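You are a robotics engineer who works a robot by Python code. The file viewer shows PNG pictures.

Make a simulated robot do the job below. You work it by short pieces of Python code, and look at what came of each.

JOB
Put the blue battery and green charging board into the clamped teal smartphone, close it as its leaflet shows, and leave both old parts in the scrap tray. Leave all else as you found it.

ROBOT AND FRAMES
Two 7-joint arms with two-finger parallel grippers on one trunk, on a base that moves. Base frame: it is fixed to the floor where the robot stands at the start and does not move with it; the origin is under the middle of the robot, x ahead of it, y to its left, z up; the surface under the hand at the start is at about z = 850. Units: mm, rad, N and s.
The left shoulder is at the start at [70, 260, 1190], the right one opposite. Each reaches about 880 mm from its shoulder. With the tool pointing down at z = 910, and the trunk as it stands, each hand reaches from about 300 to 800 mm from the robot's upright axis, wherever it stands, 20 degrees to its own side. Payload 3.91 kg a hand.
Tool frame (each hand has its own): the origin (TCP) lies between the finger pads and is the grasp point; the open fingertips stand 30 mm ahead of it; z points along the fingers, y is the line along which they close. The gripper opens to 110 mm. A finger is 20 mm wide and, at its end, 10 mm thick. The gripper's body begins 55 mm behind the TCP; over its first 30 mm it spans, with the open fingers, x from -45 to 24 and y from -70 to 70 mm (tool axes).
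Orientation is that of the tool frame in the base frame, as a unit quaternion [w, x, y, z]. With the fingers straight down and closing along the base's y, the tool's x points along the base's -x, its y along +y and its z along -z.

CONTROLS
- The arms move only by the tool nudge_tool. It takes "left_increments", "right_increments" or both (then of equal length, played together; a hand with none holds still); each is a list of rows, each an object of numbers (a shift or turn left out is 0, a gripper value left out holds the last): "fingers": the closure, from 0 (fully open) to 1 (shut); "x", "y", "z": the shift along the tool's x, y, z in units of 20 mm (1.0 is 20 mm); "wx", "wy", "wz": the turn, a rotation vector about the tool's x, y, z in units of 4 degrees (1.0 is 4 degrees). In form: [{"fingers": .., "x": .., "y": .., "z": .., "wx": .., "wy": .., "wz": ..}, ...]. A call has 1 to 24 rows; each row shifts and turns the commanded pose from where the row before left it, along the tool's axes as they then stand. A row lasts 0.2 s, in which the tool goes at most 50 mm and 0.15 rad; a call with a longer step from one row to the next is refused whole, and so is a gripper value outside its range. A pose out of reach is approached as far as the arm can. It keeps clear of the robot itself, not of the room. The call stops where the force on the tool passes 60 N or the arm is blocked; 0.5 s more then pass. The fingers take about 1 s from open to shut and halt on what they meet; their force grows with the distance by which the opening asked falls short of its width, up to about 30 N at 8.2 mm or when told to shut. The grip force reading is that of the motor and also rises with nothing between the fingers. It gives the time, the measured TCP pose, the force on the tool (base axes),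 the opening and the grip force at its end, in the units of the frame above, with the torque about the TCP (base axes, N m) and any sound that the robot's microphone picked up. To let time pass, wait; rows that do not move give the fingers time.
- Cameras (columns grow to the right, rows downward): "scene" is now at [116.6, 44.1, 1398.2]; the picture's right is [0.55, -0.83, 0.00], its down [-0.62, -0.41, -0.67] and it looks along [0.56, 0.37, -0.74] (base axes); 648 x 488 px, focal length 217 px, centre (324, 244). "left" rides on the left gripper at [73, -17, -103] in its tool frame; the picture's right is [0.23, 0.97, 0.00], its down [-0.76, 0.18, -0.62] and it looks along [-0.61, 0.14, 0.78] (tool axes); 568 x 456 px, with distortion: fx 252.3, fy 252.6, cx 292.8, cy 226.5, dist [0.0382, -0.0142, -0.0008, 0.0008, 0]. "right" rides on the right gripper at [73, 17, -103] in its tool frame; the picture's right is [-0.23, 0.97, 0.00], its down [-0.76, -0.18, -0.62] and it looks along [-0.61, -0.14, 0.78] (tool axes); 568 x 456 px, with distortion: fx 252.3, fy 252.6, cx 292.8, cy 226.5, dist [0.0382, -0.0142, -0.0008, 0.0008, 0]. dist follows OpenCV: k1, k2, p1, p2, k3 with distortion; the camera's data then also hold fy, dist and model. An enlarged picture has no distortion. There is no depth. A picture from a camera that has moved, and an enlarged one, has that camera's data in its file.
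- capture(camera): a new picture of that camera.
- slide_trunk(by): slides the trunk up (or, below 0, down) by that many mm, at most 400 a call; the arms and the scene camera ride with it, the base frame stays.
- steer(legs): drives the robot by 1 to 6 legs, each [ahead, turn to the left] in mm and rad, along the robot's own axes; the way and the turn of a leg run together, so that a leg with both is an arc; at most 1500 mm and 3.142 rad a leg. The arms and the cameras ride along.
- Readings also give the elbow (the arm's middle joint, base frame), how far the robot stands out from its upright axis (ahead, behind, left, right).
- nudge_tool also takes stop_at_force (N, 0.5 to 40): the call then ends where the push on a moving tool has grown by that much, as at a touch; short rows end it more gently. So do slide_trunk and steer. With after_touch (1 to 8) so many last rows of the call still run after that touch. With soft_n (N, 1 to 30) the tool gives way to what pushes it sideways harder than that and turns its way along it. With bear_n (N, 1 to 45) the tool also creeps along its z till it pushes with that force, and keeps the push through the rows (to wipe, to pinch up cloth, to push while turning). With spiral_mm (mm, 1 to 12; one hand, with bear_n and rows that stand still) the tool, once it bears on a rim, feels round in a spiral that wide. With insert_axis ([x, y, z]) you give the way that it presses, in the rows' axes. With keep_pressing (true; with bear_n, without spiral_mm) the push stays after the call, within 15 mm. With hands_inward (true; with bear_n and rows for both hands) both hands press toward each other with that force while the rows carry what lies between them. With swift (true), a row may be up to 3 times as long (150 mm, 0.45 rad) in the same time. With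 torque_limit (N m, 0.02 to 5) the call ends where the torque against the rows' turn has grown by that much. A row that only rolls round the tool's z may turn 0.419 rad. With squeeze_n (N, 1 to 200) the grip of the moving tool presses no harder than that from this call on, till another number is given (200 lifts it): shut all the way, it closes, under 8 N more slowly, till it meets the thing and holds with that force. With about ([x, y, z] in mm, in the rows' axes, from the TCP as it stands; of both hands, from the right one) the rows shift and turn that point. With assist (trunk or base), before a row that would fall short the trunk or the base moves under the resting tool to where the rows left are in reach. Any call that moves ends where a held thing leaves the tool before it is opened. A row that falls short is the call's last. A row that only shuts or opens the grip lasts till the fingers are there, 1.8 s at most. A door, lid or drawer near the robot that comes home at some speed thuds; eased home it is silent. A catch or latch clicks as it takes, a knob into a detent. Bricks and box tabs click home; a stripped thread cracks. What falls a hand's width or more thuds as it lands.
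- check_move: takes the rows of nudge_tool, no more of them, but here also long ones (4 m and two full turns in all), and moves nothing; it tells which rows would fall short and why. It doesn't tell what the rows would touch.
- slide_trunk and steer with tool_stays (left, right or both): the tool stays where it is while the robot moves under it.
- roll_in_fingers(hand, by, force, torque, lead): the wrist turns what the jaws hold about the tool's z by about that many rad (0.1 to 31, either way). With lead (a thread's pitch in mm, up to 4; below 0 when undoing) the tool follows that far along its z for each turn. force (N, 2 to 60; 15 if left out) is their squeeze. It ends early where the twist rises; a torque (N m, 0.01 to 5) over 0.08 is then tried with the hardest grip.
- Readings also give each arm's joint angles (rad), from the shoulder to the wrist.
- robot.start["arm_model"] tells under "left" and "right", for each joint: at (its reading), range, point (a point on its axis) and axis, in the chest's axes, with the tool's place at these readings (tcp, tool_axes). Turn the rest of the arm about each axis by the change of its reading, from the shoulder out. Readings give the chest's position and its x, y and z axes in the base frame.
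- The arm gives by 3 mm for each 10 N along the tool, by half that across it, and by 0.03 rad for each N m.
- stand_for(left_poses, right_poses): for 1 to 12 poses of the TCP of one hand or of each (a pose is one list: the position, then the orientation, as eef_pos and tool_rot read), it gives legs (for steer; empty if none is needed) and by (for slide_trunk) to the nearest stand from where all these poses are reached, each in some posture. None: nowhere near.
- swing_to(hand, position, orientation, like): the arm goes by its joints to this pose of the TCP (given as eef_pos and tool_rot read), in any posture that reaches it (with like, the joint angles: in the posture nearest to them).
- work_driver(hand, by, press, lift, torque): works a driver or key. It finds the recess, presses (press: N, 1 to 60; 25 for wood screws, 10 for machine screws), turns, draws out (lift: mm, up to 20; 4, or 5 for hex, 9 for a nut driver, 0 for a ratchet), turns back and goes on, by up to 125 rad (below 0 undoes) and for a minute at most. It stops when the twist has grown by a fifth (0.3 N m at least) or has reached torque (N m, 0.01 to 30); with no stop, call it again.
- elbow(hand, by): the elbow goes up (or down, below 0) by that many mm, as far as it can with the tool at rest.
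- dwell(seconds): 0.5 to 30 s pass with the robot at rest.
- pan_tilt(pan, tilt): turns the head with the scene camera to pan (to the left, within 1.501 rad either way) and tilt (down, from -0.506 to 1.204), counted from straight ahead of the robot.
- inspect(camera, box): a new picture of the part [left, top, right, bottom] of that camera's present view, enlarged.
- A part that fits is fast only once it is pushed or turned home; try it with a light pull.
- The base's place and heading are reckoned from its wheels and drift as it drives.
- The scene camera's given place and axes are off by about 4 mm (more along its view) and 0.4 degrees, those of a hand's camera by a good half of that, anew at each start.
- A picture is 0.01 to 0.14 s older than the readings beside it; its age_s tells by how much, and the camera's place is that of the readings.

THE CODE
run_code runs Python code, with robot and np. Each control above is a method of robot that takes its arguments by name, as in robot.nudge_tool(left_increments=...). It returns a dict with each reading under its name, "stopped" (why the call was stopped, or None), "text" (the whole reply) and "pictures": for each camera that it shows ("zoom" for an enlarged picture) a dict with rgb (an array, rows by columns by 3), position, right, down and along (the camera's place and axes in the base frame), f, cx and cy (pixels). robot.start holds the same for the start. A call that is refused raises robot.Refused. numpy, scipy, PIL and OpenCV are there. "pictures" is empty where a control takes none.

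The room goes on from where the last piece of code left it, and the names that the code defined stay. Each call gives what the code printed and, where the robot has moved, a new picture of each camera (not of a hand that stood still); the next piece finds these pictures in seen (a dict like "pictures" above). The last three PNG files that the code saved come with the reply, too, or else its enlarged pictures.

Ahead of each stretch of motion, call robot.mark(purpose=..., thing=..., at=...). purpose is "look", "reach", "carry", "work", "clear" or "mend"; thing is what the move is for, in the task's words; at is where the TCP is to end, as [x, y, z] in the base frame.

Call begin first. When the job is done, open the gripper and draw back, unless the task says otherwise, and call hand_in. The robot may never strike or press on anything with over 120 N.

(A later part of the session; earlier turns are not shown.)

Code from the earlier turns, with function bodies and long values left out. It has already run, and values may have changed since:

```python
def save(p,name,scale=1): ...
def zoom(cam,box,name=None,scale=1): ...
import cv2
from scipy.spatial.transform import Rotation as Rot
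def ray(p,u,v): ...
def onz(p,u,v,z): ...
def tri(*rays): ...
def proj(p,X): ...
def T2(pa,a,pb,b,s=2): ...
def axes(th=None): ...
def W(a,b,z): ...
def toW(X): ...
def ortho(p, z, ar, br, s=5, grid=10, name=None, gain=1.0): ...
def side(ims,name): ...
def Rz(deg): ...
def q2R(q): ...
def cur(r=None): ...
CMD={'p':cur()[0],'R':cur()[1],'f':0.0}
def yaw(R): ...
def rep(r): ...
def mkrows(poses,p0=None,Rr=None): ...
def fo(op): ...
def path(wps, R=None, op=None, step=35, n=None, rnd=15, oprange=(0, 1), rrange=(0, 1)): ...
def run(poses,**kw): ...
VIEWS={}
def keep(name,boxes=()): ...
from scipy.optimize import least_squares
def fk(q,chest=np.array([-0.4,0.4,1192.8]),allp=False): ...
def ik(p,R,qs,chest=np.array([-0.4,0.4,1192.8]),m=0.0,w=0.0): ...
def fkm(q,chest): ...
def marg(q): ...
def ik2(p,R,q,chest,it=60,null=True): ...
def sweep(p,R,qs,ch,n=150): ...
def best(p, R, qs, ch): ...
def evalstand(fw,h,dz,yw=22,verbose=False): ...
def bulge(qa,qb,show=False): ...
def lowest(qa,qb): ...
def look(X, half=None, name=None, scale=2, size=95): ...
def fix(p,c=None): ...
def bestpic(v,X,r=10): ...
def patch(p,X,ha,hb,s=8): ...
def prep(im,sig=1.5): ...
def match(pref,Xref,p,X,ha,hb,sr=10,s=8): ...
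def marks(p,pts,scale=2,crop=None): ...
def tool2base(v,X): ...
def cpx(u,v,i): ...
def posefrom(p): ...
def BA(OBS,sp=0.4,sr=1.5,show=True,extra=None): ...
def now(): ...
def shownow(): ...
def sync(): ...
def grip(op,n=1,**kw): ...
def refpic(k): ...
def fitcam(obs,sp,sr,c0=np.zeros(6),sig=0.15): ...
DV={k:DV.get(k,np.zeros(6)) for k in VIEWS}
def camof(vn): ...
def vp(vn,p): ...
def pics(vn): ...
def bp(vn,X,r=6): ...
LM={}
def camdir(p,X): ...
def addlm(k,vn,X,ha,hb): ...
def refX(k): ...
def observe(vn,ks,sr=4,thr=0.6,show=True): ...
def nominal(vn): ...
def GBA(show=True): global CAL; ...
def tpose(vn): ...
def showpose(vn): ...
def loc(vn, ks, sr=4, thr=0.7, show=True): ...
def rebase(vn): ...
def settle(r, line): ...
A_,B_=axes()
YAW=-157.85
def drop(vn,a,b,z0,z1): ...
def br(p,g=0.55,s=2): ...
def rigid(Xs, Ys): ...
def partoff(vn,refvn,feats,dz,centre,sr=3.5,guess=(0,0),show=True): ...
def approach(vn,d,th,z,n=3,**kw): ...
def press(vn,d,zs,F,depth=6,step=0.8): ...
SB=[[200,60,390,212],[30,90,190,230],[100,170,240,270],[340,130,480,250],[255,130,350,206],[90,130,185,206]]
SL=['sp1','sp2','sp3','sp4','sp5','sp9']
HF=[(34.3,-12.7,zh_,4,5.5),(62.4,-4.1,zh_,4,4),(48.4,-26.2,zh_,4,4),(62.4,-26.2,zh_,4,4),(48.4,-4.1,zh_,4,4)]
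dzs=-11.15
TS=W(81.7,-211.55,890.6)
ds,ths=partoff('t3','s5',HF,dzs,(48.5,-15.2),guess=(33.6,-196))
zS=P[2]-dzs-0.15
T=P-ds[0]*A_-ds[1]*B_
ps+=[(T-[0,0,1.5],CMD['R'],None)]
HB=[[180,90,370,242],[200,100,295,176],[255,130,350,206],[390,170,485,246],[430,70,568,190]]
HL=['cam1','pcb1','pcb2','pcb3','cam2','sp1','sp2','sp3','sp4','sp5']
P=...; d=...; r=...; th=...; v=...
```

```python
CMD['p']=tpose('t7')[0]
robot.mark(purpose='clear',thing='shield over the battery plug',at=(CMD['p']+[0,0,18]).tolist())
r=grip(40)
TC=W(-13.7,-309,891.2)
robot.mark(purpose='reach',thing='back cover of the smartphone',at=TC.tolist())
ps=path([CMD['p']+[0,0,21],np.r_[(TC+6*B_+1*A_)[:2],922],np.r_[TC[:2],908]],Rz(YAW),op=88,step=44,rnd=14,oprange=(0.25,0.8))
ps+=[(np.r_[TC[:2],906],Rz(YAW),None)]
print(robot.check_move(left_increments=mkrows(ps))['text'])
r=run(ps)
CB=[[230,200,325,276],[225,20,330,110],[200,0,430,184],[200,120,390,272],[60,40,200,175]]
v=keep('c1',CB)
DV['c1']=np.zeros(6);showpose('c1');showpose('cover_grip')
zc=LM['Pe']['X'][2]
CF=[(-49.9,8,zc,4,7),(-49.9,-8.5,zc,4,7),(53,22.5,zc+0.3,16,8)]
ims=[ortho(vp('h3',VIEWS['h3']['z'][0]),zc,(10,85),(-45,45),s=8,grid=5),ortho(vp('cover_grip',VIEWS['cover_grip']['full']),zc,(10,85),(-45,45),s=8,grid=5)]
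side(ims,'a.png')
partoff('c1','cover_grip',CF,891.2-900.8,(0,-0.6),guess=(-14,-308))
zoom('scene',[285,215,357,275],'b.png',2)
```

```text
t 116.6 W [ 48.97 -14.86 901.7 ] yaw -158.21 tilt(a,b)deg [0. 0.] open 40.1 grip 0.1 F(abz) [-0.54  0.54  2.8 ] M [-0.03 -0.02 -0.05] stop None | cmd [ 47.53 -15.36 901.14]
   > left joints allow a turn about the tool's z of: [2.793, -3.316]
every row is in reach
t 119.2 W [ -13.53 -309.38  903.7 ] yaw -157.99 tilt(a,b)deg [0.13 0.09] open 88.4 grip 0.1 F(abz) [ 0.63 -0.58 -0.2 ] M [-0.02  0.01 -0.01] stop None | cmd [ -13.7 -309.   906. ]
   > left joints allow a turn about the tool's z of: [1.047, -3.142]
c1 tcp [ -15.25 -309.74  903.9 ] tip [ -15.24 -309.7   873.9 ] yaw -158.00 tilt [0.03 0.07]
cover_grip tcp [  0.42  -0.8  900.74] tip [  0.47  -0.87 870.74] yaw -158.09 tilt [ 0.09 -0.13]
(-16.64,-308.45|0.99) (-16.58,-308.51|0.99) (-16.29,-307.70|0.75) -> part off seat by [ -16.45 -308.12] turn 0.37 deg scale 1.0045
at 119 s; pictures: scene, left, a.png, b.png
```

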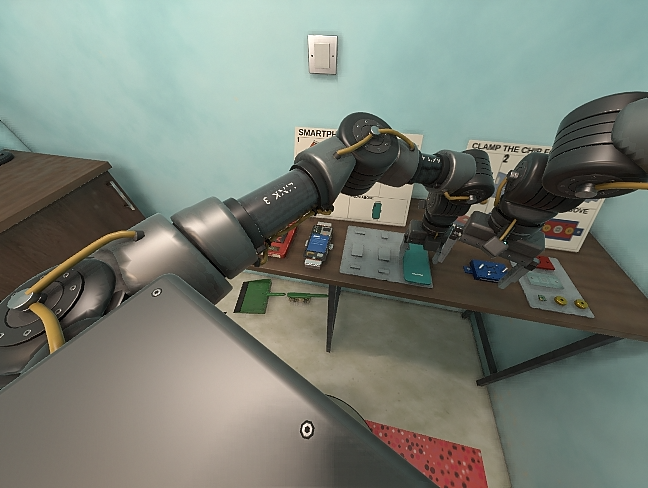

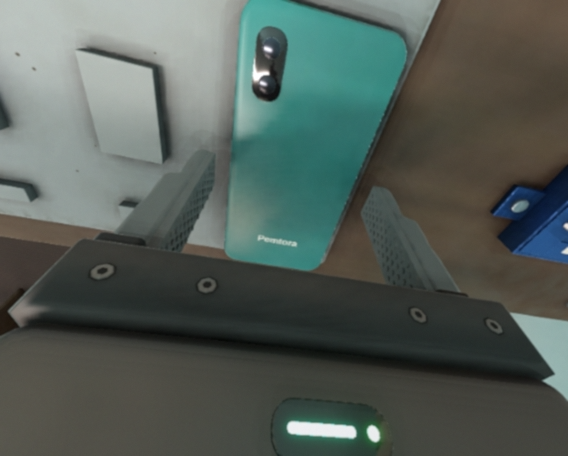

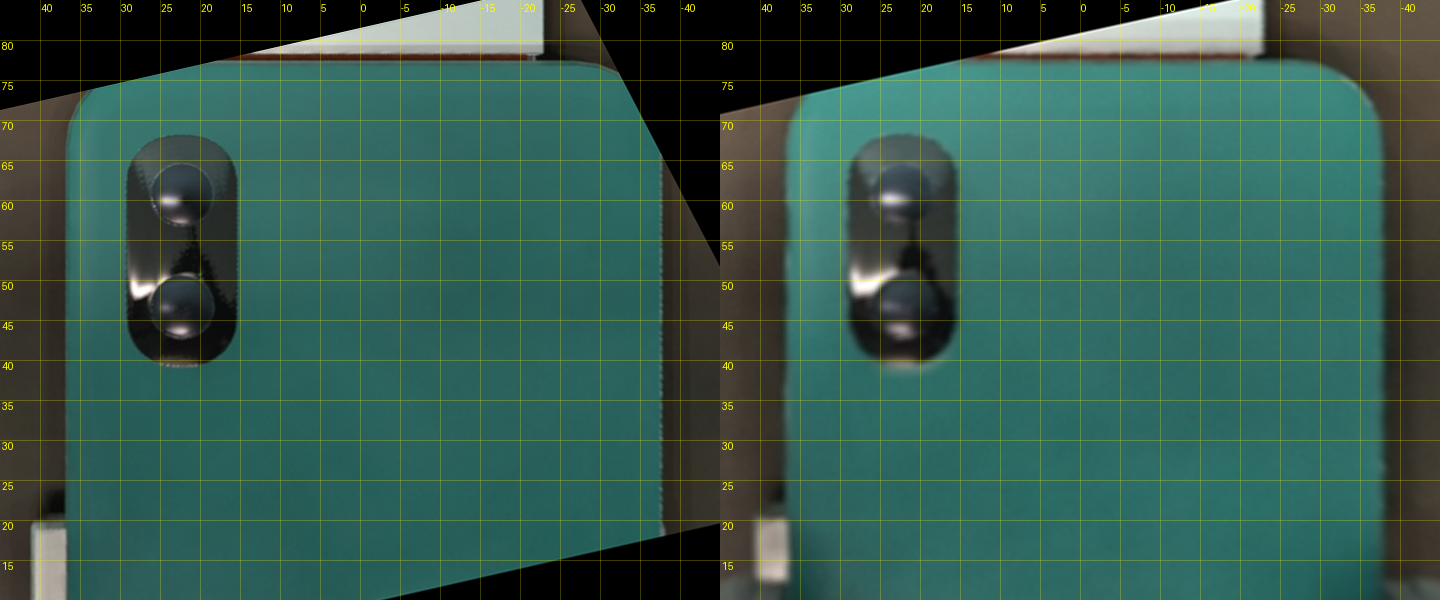

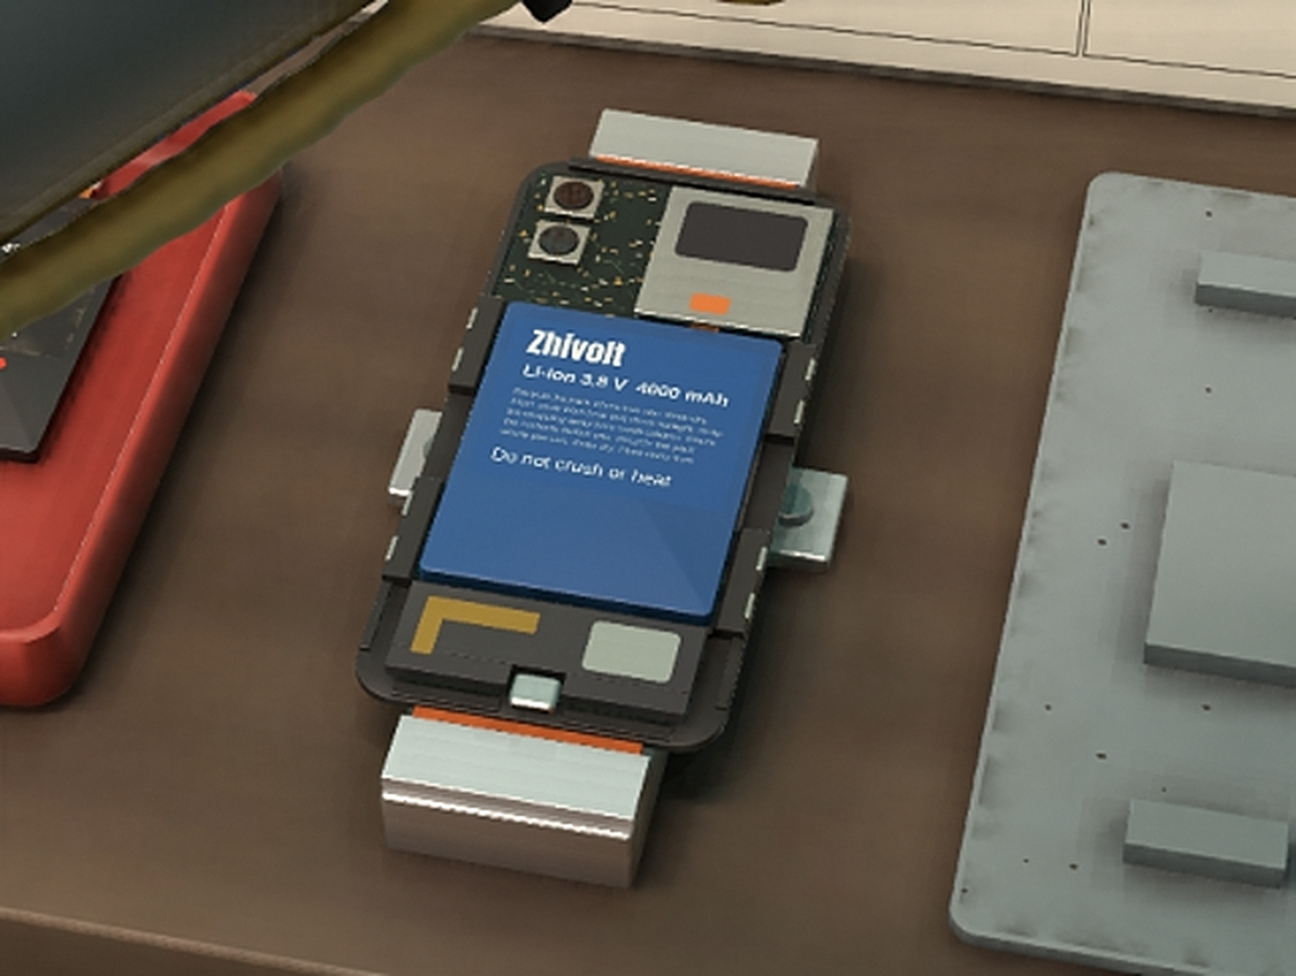

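```python
P=tpose('c1')[0]
TC=P+(-0.3)*A_+0.8*B_;TC[2]=P[2]-12.3
CMD['p']=P+np.array([0,0,0.8])
ps=[(np.r_[TC[:2],z],CMD['R'],f) for z,f in ((TC[2]+8,fo(83)),(TC[2]+3,None),(TC[2],None))]
r=run(ps,stop_at_force=3);settle(r,ps[-1])
def teal(im):
    f=cv2.GaussianBlur(im.astype(np.float32),(0,0),1.2);return np.clip(((f[...,1]+f[...,2])/2-f[...,0])/(f.mean(2)+15),0,0.35)
def inhand(vn,ref='cover_grip',show=True):
    # pose of the cover in the camera's axes, against the seated reference; returns the cover's points in the base frame
    pr=vp(ref,VIEWS[ref]['full']);pn=vp(vn,VIEWS[vn]['full'])
    Mr=np.array([pr['right'],pr['down'],pr['along']]).T;Mn=np.array([pn['right'],pn['down'],pn['along']]).T
    def asref(p):
        q=dict(p);q['position'],q['right'],q['down'],q['along']=pr['position'],pr['right'],pr['down'],pr['along'];return q
    X=[];D=[];o=[]
    for (a,b,z,ha,hb),mode in zip([(-49.9,8,zc,4,7),(-49.9,-8.5,zc,4,7),(65,22.3,zc+0.3,5,9),(42,22.3,zc+0.3,5,9),(72,-32,zc,7,7)],(0,0,1,1,1)):
        Xr=W(a,b,z);p0=bp(ref,Xr,min(ha,hb));c=[asref(p) for p in pics(vn)]
        c=[p for p in c if all(0<u<p['rgb'].shape[1] and 0<v_<p['rgb'].shape[0] for u,v_ in proj(p,np.array([Xr+s*ha*A_+t*hb*B_ for s in(-1,1) for t in(-1,1)])))]
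        if p0 is None or not c: continue
        p1=max(c,key=lambda p:p['f']);s=8;sr=3
        f=(lambda im:prep(im)) if mode==0 else teal
        Tm=f(patch(p0,Xr,ha+3,hb+3))[24:-24,24:-24];I=f(patch(p1,Xr,ha+sr,hb+sr))
        m=cv2.matchTemplate(I,Tm,cv2.TM_CCOEFF_NORMED);i,j=np.unravel_index(m.argmax(),m.shape)
        sub=lambda a,b,c:0.5*(a-c)/(a-2*b+c)
        di=sub(*m[i-1:i+2,j]) if 0<i<m.shape[0]-1 else 0;dj=sub(*m[i,j-1:j+2]) if 0<j<m.shape[1]-1 else 0
        Y=Xr+A_*(sr-(i+di)/s)+B_*(sr-(j+dj)/s);dd=toW(Y)-toW(Xr);o.append('(%.2f,%.2f|%.2f)'%(dd[0],dd[1],m[i,j]))
        if m[i,j]>0.7: X.append(Xr);d_=Y-pr['position'];D.append(d_/np.linalg.norm(d_))
    X=np.array(X);D=np.array(D);C=W(0,-0.6,zc)
    def mv(x,X): return C+Rot.from_rotvec(x[3:]/1000).apply(X-C)+x[:3]
    def res(x):
        e=mv(x,X)-pr['position'];return np.r_[((e-D*(e*D).sum(1)[:,None])/0.06).ravel(),x[:3]/3,x[3:5]/4,x[5]/20]
    s_=least_squares(res,np.zeros(6));x=s_.x
    if show: print(' '.join(o),'| in hand: shift',np.array([x[:3]@A_,x[:3]@B_,x[2]]),'turn deg',np.degrees(np.array([x[3:]@A_,x[3:]@B_,x[5]])/1000),'res %.2f'%(np.abs(s_.fun[:-6]).max()*0.06))
    return lambda Xs:pn['position']+(mv(x,Xs)-pr['position'])@Mr@Mn.T
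CB=[[230,200,325,276],[225,20,330,110],[340,5,435,81],[200,0,430,184],[60,40,200,175]]
v=keep('c2',CB);DV['c2']=np.zeros(6);showpose('c2');f=inhand('c2')
```

```text
t 120.3 W [ -13.99 -308.12  893.  ] yaw -157.99 tilt(a,b)deg [0.13 0.09] open 83.2 grip 0.0 F(abz) [-0.09  0.04 -0.1 ] M [ 0.02 -0.01 -0.01] stop None | cmd [ -15.55 -308.94  891.6 ]
   > left joints allow a turn about the tool's z of: [0.698, -3.142]
c2 tcp [ -14.63 -309.55  890.08] tip [ -14.67 -309.58  860.08] yaw -158.00 tilt [-0.08 -0.06]
(0.39,-0.63|1.00) (0.37,-0.68|0.99) (0.80,-0.01|0.97) (0.33,0.13|0.87) (0.83,-0.25|0.99) | in hand: shift [ 0.76 -0.3   0.62] turn deg [ 0.03 -0.23  0.3 ] res 0.22
at 120 s; pictures: scene, left, 728_zoom.png, 729_zoom.png, 730_zoom.png
```

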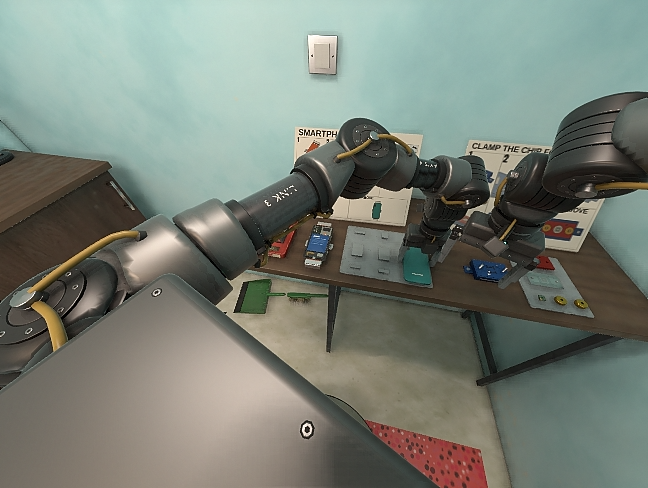

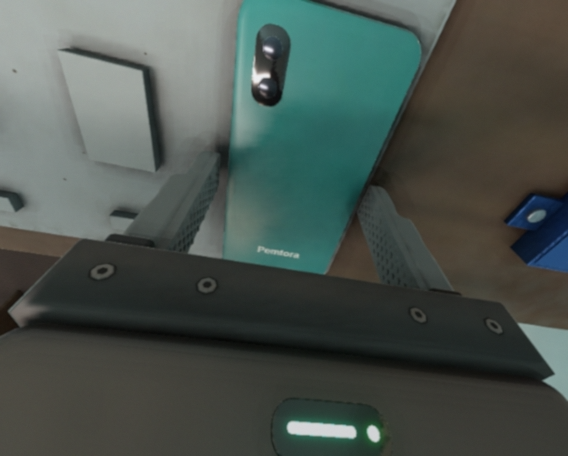

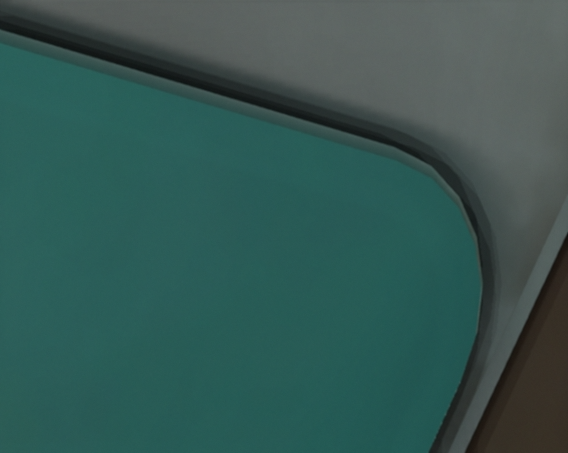

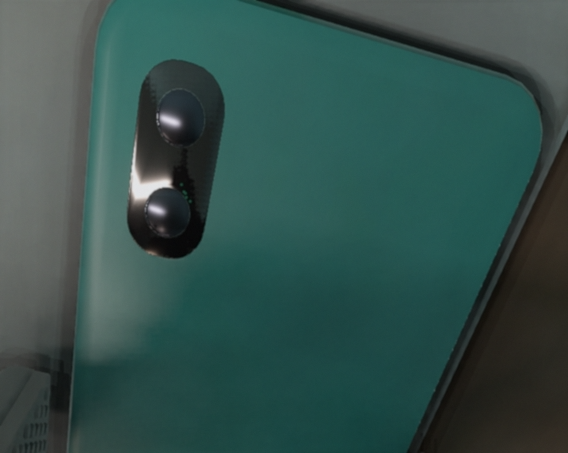

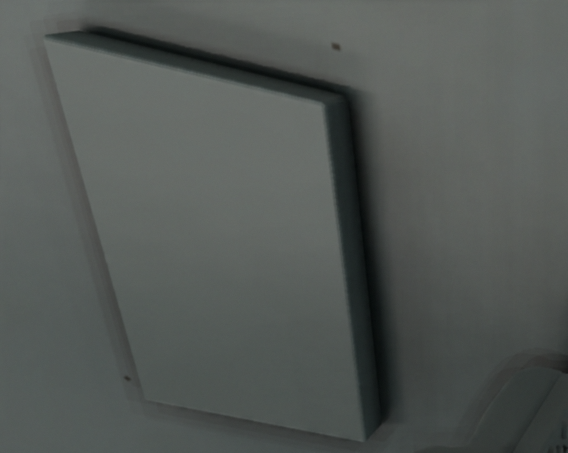

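```python
r=grip(0)
v=keep('c3',CB);DV['c3']=np.zeros(6);f=inhand('c3')
if 72<r['left_opening']<77:
    Pg=tpose('cover_grip')[0]
    CMD['p']=W(-14.2,-308.9,890.8)
    T=Pg-0.7*A_+0.1*B_;T[2]=916
    robot.mark(purpose='carry',thing='back cover of the smartphone',at=np.r_[T[:2],900.2].tolist())
    Rn=Rot.from_euler('z',-0.25,degrees=True)*CMD['R']
    ps=path([np.r_[CMD['p'][:2],923],np.r_[(T-3*B_)[:2],923],T],Rn,step=42,rnd=14)
    ps+=[(T-[0,0,1.5],Rn,None)]
    print(robot.check_move(left_increments=mkrows(ps))['text'])
    r=run(ps)
    CB=[[230,200,325,276],[225,20,330,110],[340,5,435,81],[200,0,430,184],[440,90,568,200],[400,190,520,290],[0,60,150,200]]
    v=keep('c4',CB)
    ML=['sp4','specks','sp6','sp7','sp8','sp3'];P,R=loc('c4',ML);f=inhand('c4')
    save(v['z'][3],'a.png',2);zoom('scene',[290,215,350,275],'b.png',2)
```

```text
t 121.4 W [ -13.96 -308.56  892.9 ] yaw -157.99 tilt(a,b)deg [0.13 0.09] open 74.8 grip 29.8 F(abz) [-0.88 -0.83  0.5 ] M [-0.04 -0.01 -0.01] stop None | cmd [ -15.55 -308.94  891.6 ]
   > left joints allow a turn about the tool's z of: [0.698, -3.142]
(0.09,-0.16|0.99) (0.09,-0.23|1.00) (0.66,0.40|0.97) (0.16,0.53|0.86) (0.66,0.08|0.99) | in hand: shift [0.62 0.14 0.77] turn deg [ 0.07 -0.24  0.26] res 0.21
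every row is in reach
t 124.2 W [  0.38   1.85 918.  ] yaw -157.99 tilt(a,b)deg [0.13 0.09] open 74.8 grip 30.0 F(abz) [ 0.13  0.06 -0.5 ] M [ 0.    0.01 -0.02] stop None | cmd [ -0.28  -0.7  914.5 ]
   > left joints allow a turn about the tool's z of: [2.967, -3.142]
c4 sp4(-0.24,0.70|0.99) specks(-0.50,0.77|0.86) sp6(3.01,-3.38|0.35 X) sp7(2.89,3.23|0.19 X) sp8(1.06,2.65|0.42 X)
  n 2 res [0.05 0.05]
c4 tcp [ -1.     0.88 915.64] tip [ -1.02   0.94 885.64] yaw -158.05 tilt [-0.05  0.11]
(0.13,-0.15|1.00) (0.13,-0.21|1.00) (0.71,0.23|0.96) (0.16,0.24|0.94) (0.61,0.20|0.99) | in hand: shift [0.57 0.05 0.48] turn deg [ 0.25 -0.01  0.18] res 0.24
at 124 s; pictures: scene, left, a.png, b.png
```

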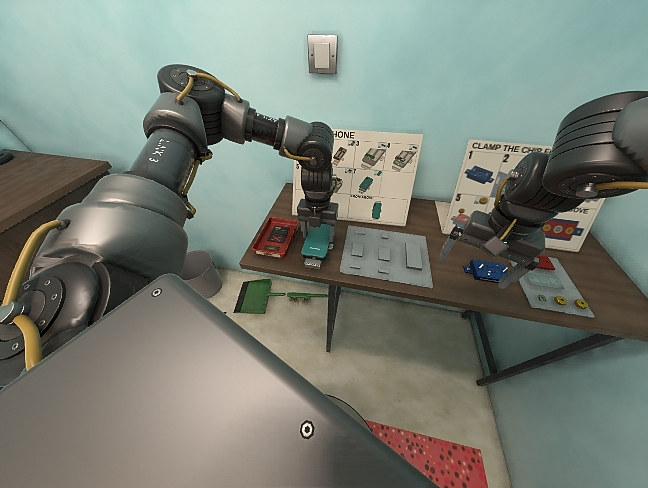

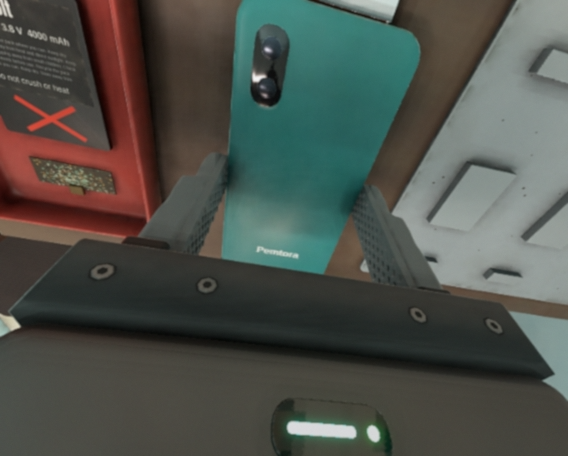

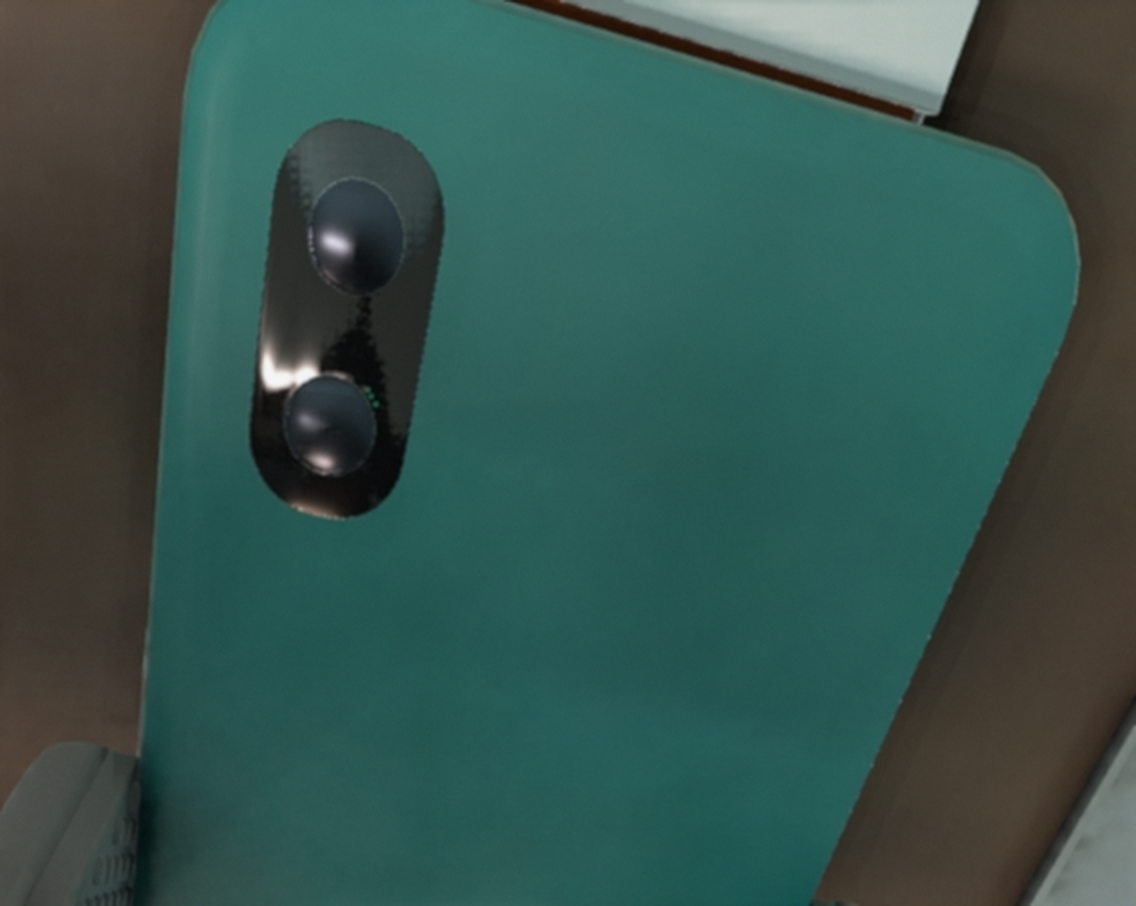

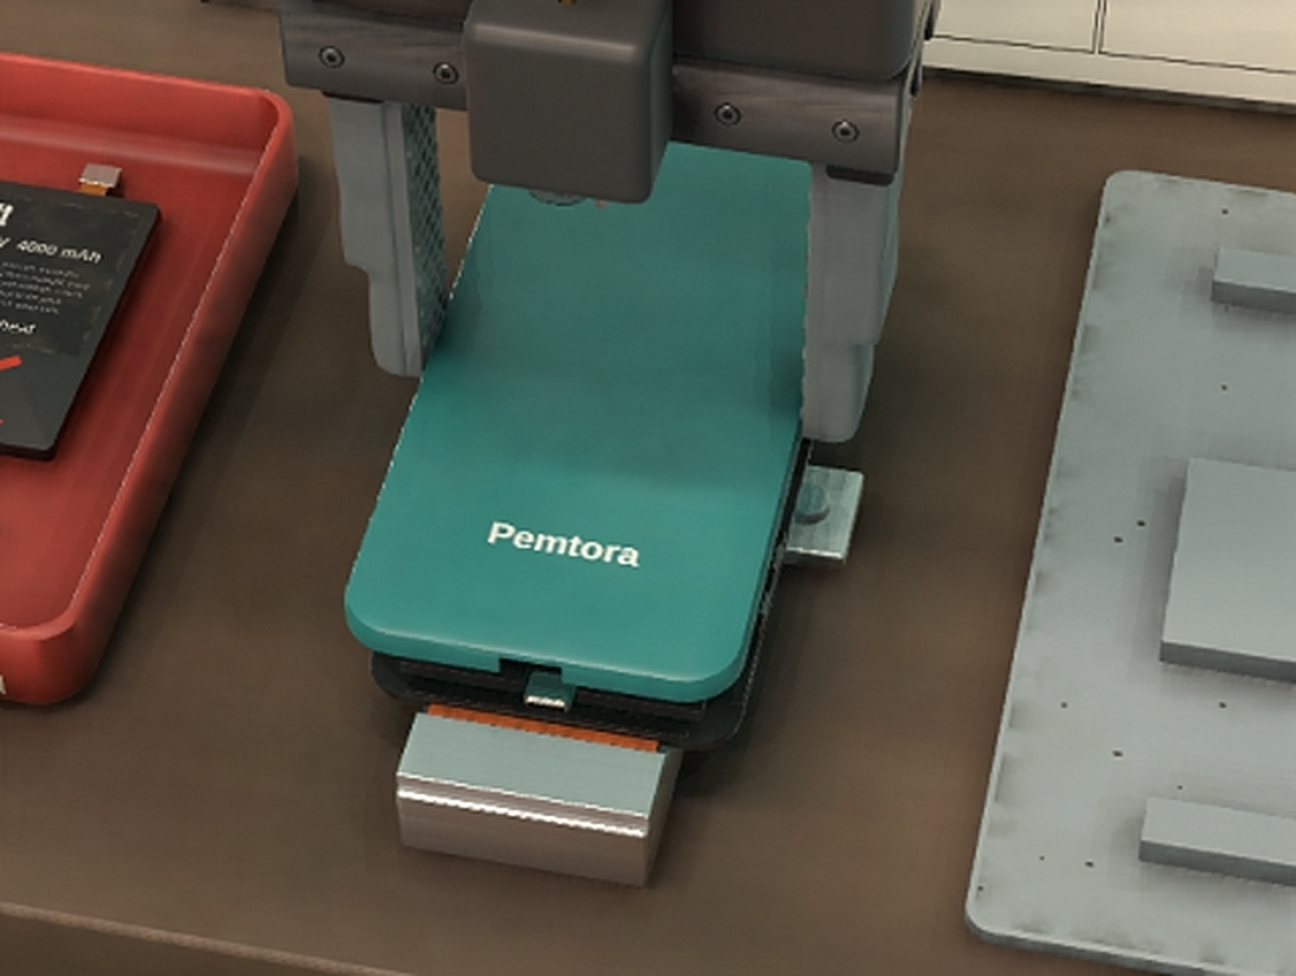

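```python
from PIL import Image
print(list(VIEWS.keys()))
print({k:(toW(v['X']).round(1),v['vn'],v['ha'],v['hb']) for k,v in LM.items()})
a=VIEWS['c4']['full']['rgb'];b=VIEWS['cover_grip']['full']['rgb']
Image.fromarray(np.hstack([a,b])).resize((2272,912),Image.LANCZOS).save('cmp.png')
print([ (p['rgb'].shape,round(p['f'])) for p in VIEWS['cover_grip']['z']])
```

```text
['start', 'h1', 'h2', 'h3', 'cover_grip', 'cover_hover', 'cover_set', 'cover_rel', 's1', 'S0', 'S1', 'R0', 's2', 's3', 's4', 's5', 's6', 's7', 's8', 'S2', 's9', 's10', 'b1', 'b2', 'b3', 'b4', 'S3', 'k1', 'k2', 'k3', 'k4', 'k5', 'S4', 'k6', 'k7', 'o1', 'o2', 'o3', 'o4', 'g1', 'g2', 'g3', 'g4', 'g5', 'g6', 'g7', 'g8', 'g9', 'k8', 'k9', 'k10', 'k11', 'k12', 'k13', 'k14', 'n1', 'n2', 'n3', 'n4', 'n5', 'n6', 'n7', 't1', 't2', 't3', 't4', 't5', 't6', 't7', 'c1', 'c2', 'c3', 'c4']
{'Pe': (array([-49.9,   8.4, 875.8]), 'h1', 4, 7), 'bump': (array([ 54.6,  22.8, 875.8]), 'h1', 15, 8), 'do': (array([ -12.1, -117.8,  864.6]), 'h1', 3, 8), 'heat': (array([ -12.2, -140.6,  864.6]), 'h1', 3, 8), 'mah': (array([  10.6, -142.7,  864.6]), 'h1', 3, 10), 'ra': (array([-50. ,  -8.7, 875.8]), 'h1', 4, 7), 'specks': (array([   7. , -101.1,  853.2]), 'h1', 5, 3.5), 'zh': (array([  18.6, -121.8,  864.6]), 'h1', 5, 11), 'cam1': (array([ 60.9,  22.2, 873.4]), 's1', 6.5, 6.5), 'sh_or': (array([ 34.4, -12.7, 874.2]), 's1', 4, 5.5), 'sh_bl': (array([ 62.5,  -4. , 874.1]), 's1', 4, 4), 'sh_br': (array([ 48.5, -26.1, 874.1]), 's1', 4, 4), 'omah': (array([  8.9, -13. , 874.2]), 's1', 2.5, 10), 'ocrush': (array([-14.2,  -6. , 874.2]), 's1', 2.5, 8), 'pcb1': (array([ 67. ,  10. , 871.3]), 's1', 3.5, 6), 'clipR': (array([ 17. , -35.5, 873. ]), 's1', 9, 2), 'sp1': (array([ 104.7, -111. ,  853.2]), 'h2', 2.5, 2.5), 'sp2': (array([  77.4, -168.6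,  853.2]), 'h2', 2.5, 2.5), 'sp3': (array([  69.9, -145.5,  853.2]), 'h2', 2.5, 2.5), 'sp4': (array([  51.4, -116.3,  853.2]), 'h2', 2.5, 2.5), 'sp5': (array([  78.7, -185.7,  853.2]), 'h2', 2.5, 2.5), 'pcb2': (array([ 58. ,  28.4, 873.4]), 's1', 9, 1.8), 'pcb3': (array([ 67.7,  14.8, 871.7]), 's1', 2.5, 4), 'pcb4': (array([ 39.1,  27.5, 873.2]), 's1', 4, 3), 'pcb5': (array([ 35.6,  12.7, 871.4]), 'b1', 4.5, 6), 'pcb6': (array([ 33.6,  -0.3, 871.4]), 'b1', 4, 5), 'pcb7': (array([ 34.5, -23.3, 871.4]), 'b1', 4, 5), 'pcb8': (array([ 50.6,   7.6, 871.4]), 'b1', 5, 5), 'cam2': (array([ 47.6,  21.9, 873.5]), 'b1', 6.5, 6.5), 'ozh': (array([ 16.6,  11.3, 874.2]), 'b1', 4.5, 11), 'oX': (array([-33.9,  -0.1, 874.3]), 'b1', 6, 9), 'spL': (array([-56.4,  21. , 874.2]), 'b1', 4.5, 5), 'spP': (array([-55.6, -22. , 874.2]), 'b1', 4, 4), 'otab': (array([ 33.3, -12.5, 872.4]), 'b1', 5.5, 5), 'adL': (array([-38.2,  14.9, 869.8]), 'k1', 4, 7), 'adR': (array([-38.1, -16.2, 869.7]), 'k1', 4, 7), 'clL1': (array([-41.8,  34.4, 872.7]), 'k1', 4.2, 1.6), 'clL2': (array([-29.8,  34.5, 872.6]), 'k1', 4.2, 1.6), 'clR1': (array([-41.8, -35.7, 872.8]), 'k1', 4.2, 1.6), 'clR2': (array([-29.8, -35.7, 872.7]), 'k1', 4.2, 1.6), 'jawL': (array([-93.8,  23.4, 869.2]), 'k1', 3, 3), 'jawR': (array([-93.7, -24.8, 869.2]), 'k1', 3, 3), 'jawL0': (array([-78.3,  23.3, 870. ]), 'k1', 1.6, 2), 'sp6': (array([ -49.2, -106.6,  853.2]), 'k4', 2.5, 2.5), 'sp7': (array([ -54.7, -119.3,  853.3]), 'k4', 2.5, 2.5), 'sp8': (array([ -76.2, -104.9,  853.2]), 'k4', 2.5, 2.5), 'obL': (array([-56. ,  19.6, 870.7]), 'o1', 3.2, 3.5), 'obR': (array([-60. , -21.9, 870.7]), 'o1', 7, 3), 'obL2': (array([-66. ,  18.1, 870.7]), 'o1', 3.5, 4), 'obM': (array([-56. ,   0.1, 870.7]), 'o1', 3, 5), 'gL': (array([  79. , -253. ,  854.1]),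 's8', 3.2, 4), 'gR': (array([  75. , -292. ,  854.1]), 's8', 6, 4.5), 'gM': (array([  78. , -272. ,  854.1]), 's8', 4.5, 7), 'sp9': (array([ 105.9, -227.8,  853.1]), 's8', 2.5, 2.5)}
[((453, 568, 3), 1508), ((453, 568, 3), 1137), ((453, 568, 3), 1316)]
at 124 s; pictures: none, as the robot has not moved
```

View /tmp/cmp.png

```text
The path /tmp/cmp.png does not exist. Please provide a valid path.
```

```python
import os;print(os.getcwd())
save(np.hstack([VIEWS['c4']['full']['rgb'],VIEWS['cover_grip']['full']['rgb']]),'cmp.png') if False else None
```

```text
/workdir/runs/start0
at 124 s; pictures: none, as the robot has not moved
```

View /workdir/runs/start0/cmp.png

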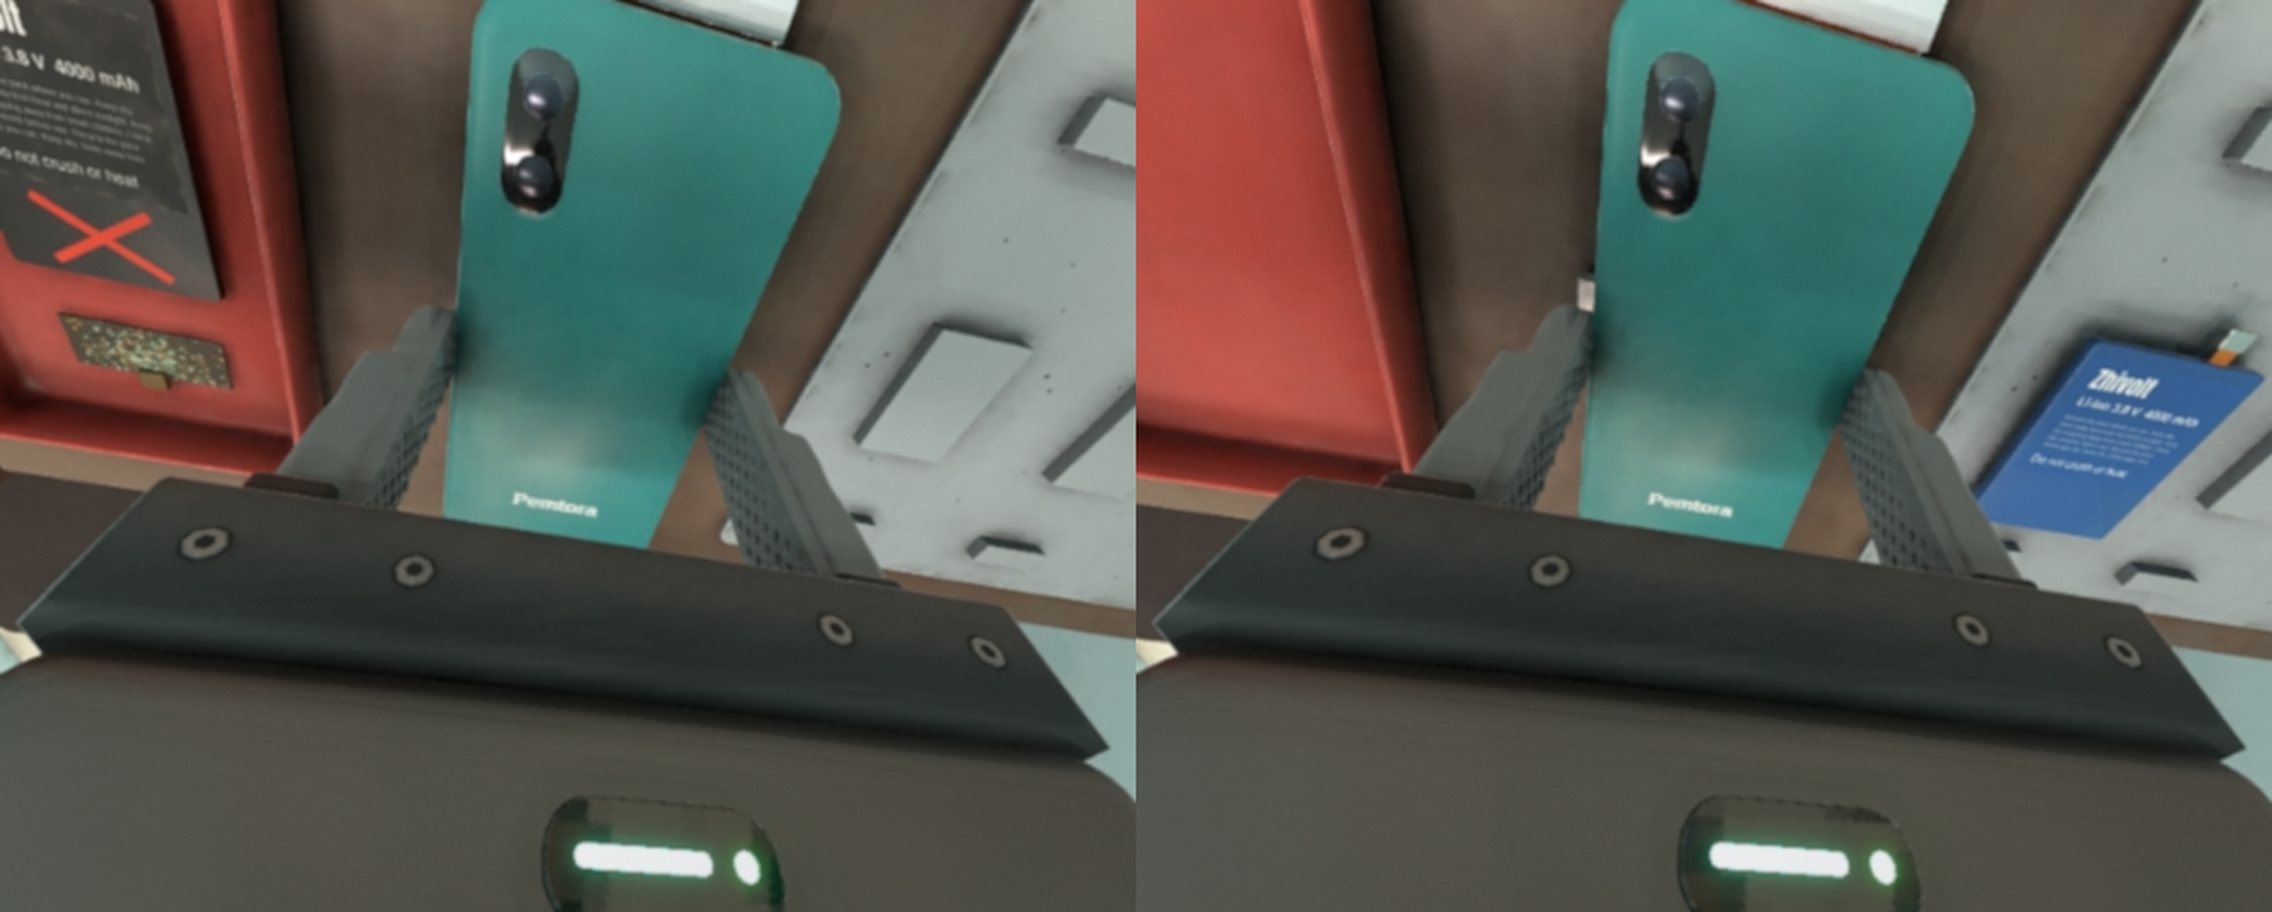

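```python
for vn in ['n4','n5','n6','n7','t4','t5','t6','t7','c4']:
    showpose(vn)
ims=[ortho(vp(vn,VIEWS[vn]['full']),857.9,(-70,70),(80,170),s=5) for vn in ['n5','t4','t7','c4']]
side(ims,'tray.png')
```

```text
n4 tcp [ -9.66  -1.88 910.02] tip [ -9.63  -1.64 880.02] yaw -158.39 tilt [0.05 0.45]
n5 tcp [ -9.82  -0.83 905.24] tip [ -9.74  -0.61 875.24] yaw -158.37 tilt [0.16 0.41]
n6 tcp [ -9.67  -1.   900.61] tip [ -9.61  -0.86 870.61] yaw -158.39 tilt [0.12 0.27]
n7 tcp [ -9.39  -0.97 900.4 ] tip [ -9.33  -0.83 870.4 ] yaw -158.40 tilt [0.13 0.27]
t4 tcp [ 47.62 -15.18 909.78] tip [ 47.6  -15.15 879.78] yaw -158.14 tilt [-0.04  0.06]
t5 tcp [ 47.6  -16.29 904.38] tip [ 47.56 -16.27 874.38] yaw -158.14 tilt [-0.07  0.04]
t6 tcp [ 47.68 -15.46 902.86] tip [ 47.67 -15.43 872.86] yaw -158.16 tilt [-0.02  0.06]
t7 tcp [ 47.53 -15.36 901.14] tip [ 47.55 -15.38 871.14] yaw -158.12 tilt [ 0.04 -0.04]
c4 tcp [ -1.     0.88 915.64] tip [ -1.02   0.94 885.64] yaw -158.05 tilt [-0.05  0.11]
at 124 s; pictures: tray.png
```

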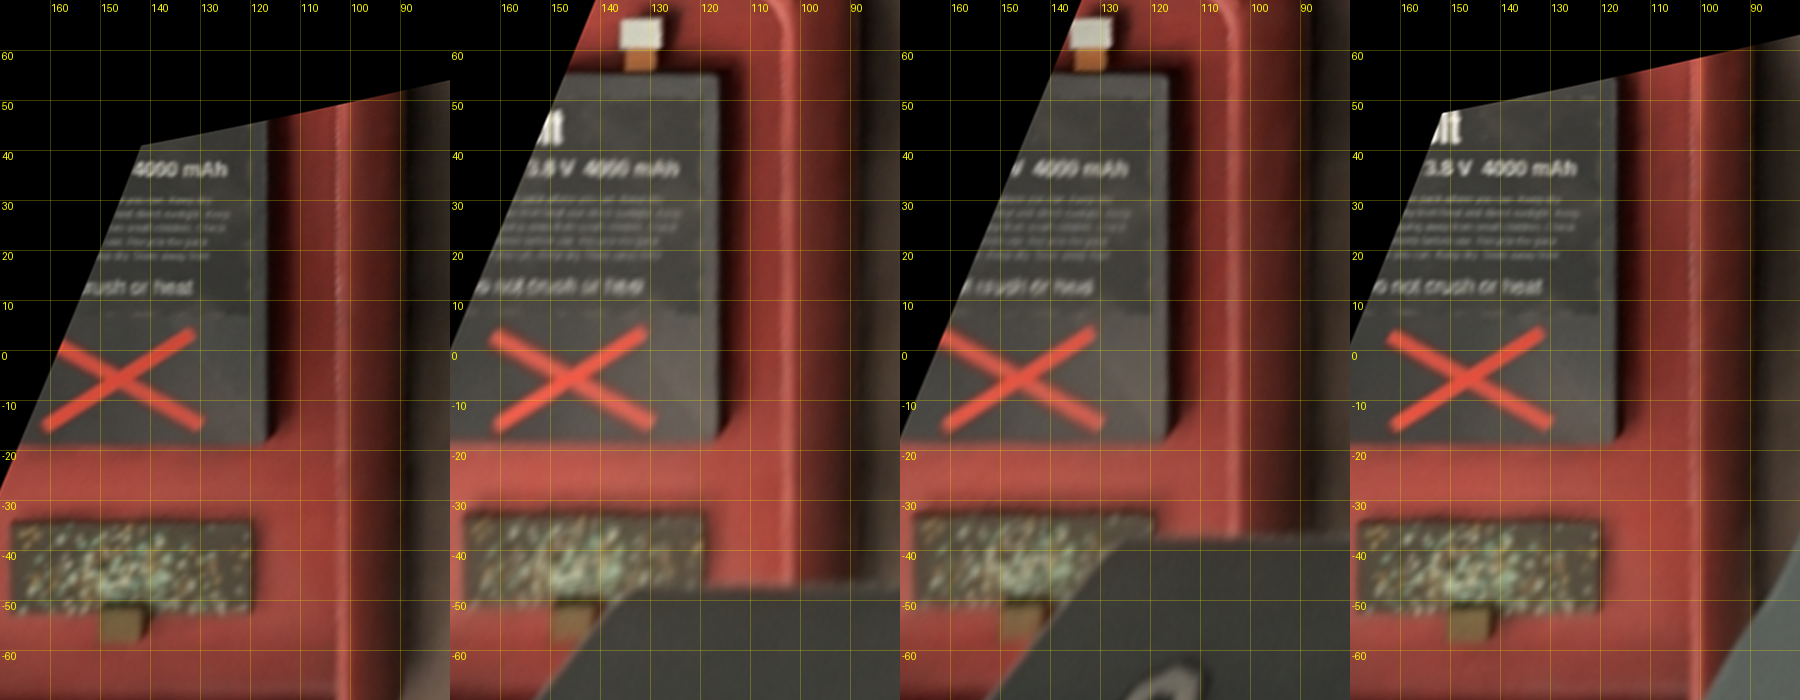

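```python
ims=[ortho(vp(vn,VIEWS[vn]['full']),863,(-90,110),(-200,-70),s=4) for vn in ['cover_grip','n5','c4']]
side(ims,'r.png')
ims=[ortho(bp(vn,W(80,-20,869.3),3),869.3,(60,100),(-40,10),s=12,grid=5) for vn in ['cover_grip','h3','c4']]
side(ims,'j.png')
ims=[ortho(vp(vn,VIEWS[vn]['full']),854.3,(-70,-20),(110,180),s=8) for vn in ['n5','n7','c4']]
side(ims,'ob.png')
```

```text
at 124 s; pictures: r.png, j.png, ob.png
```

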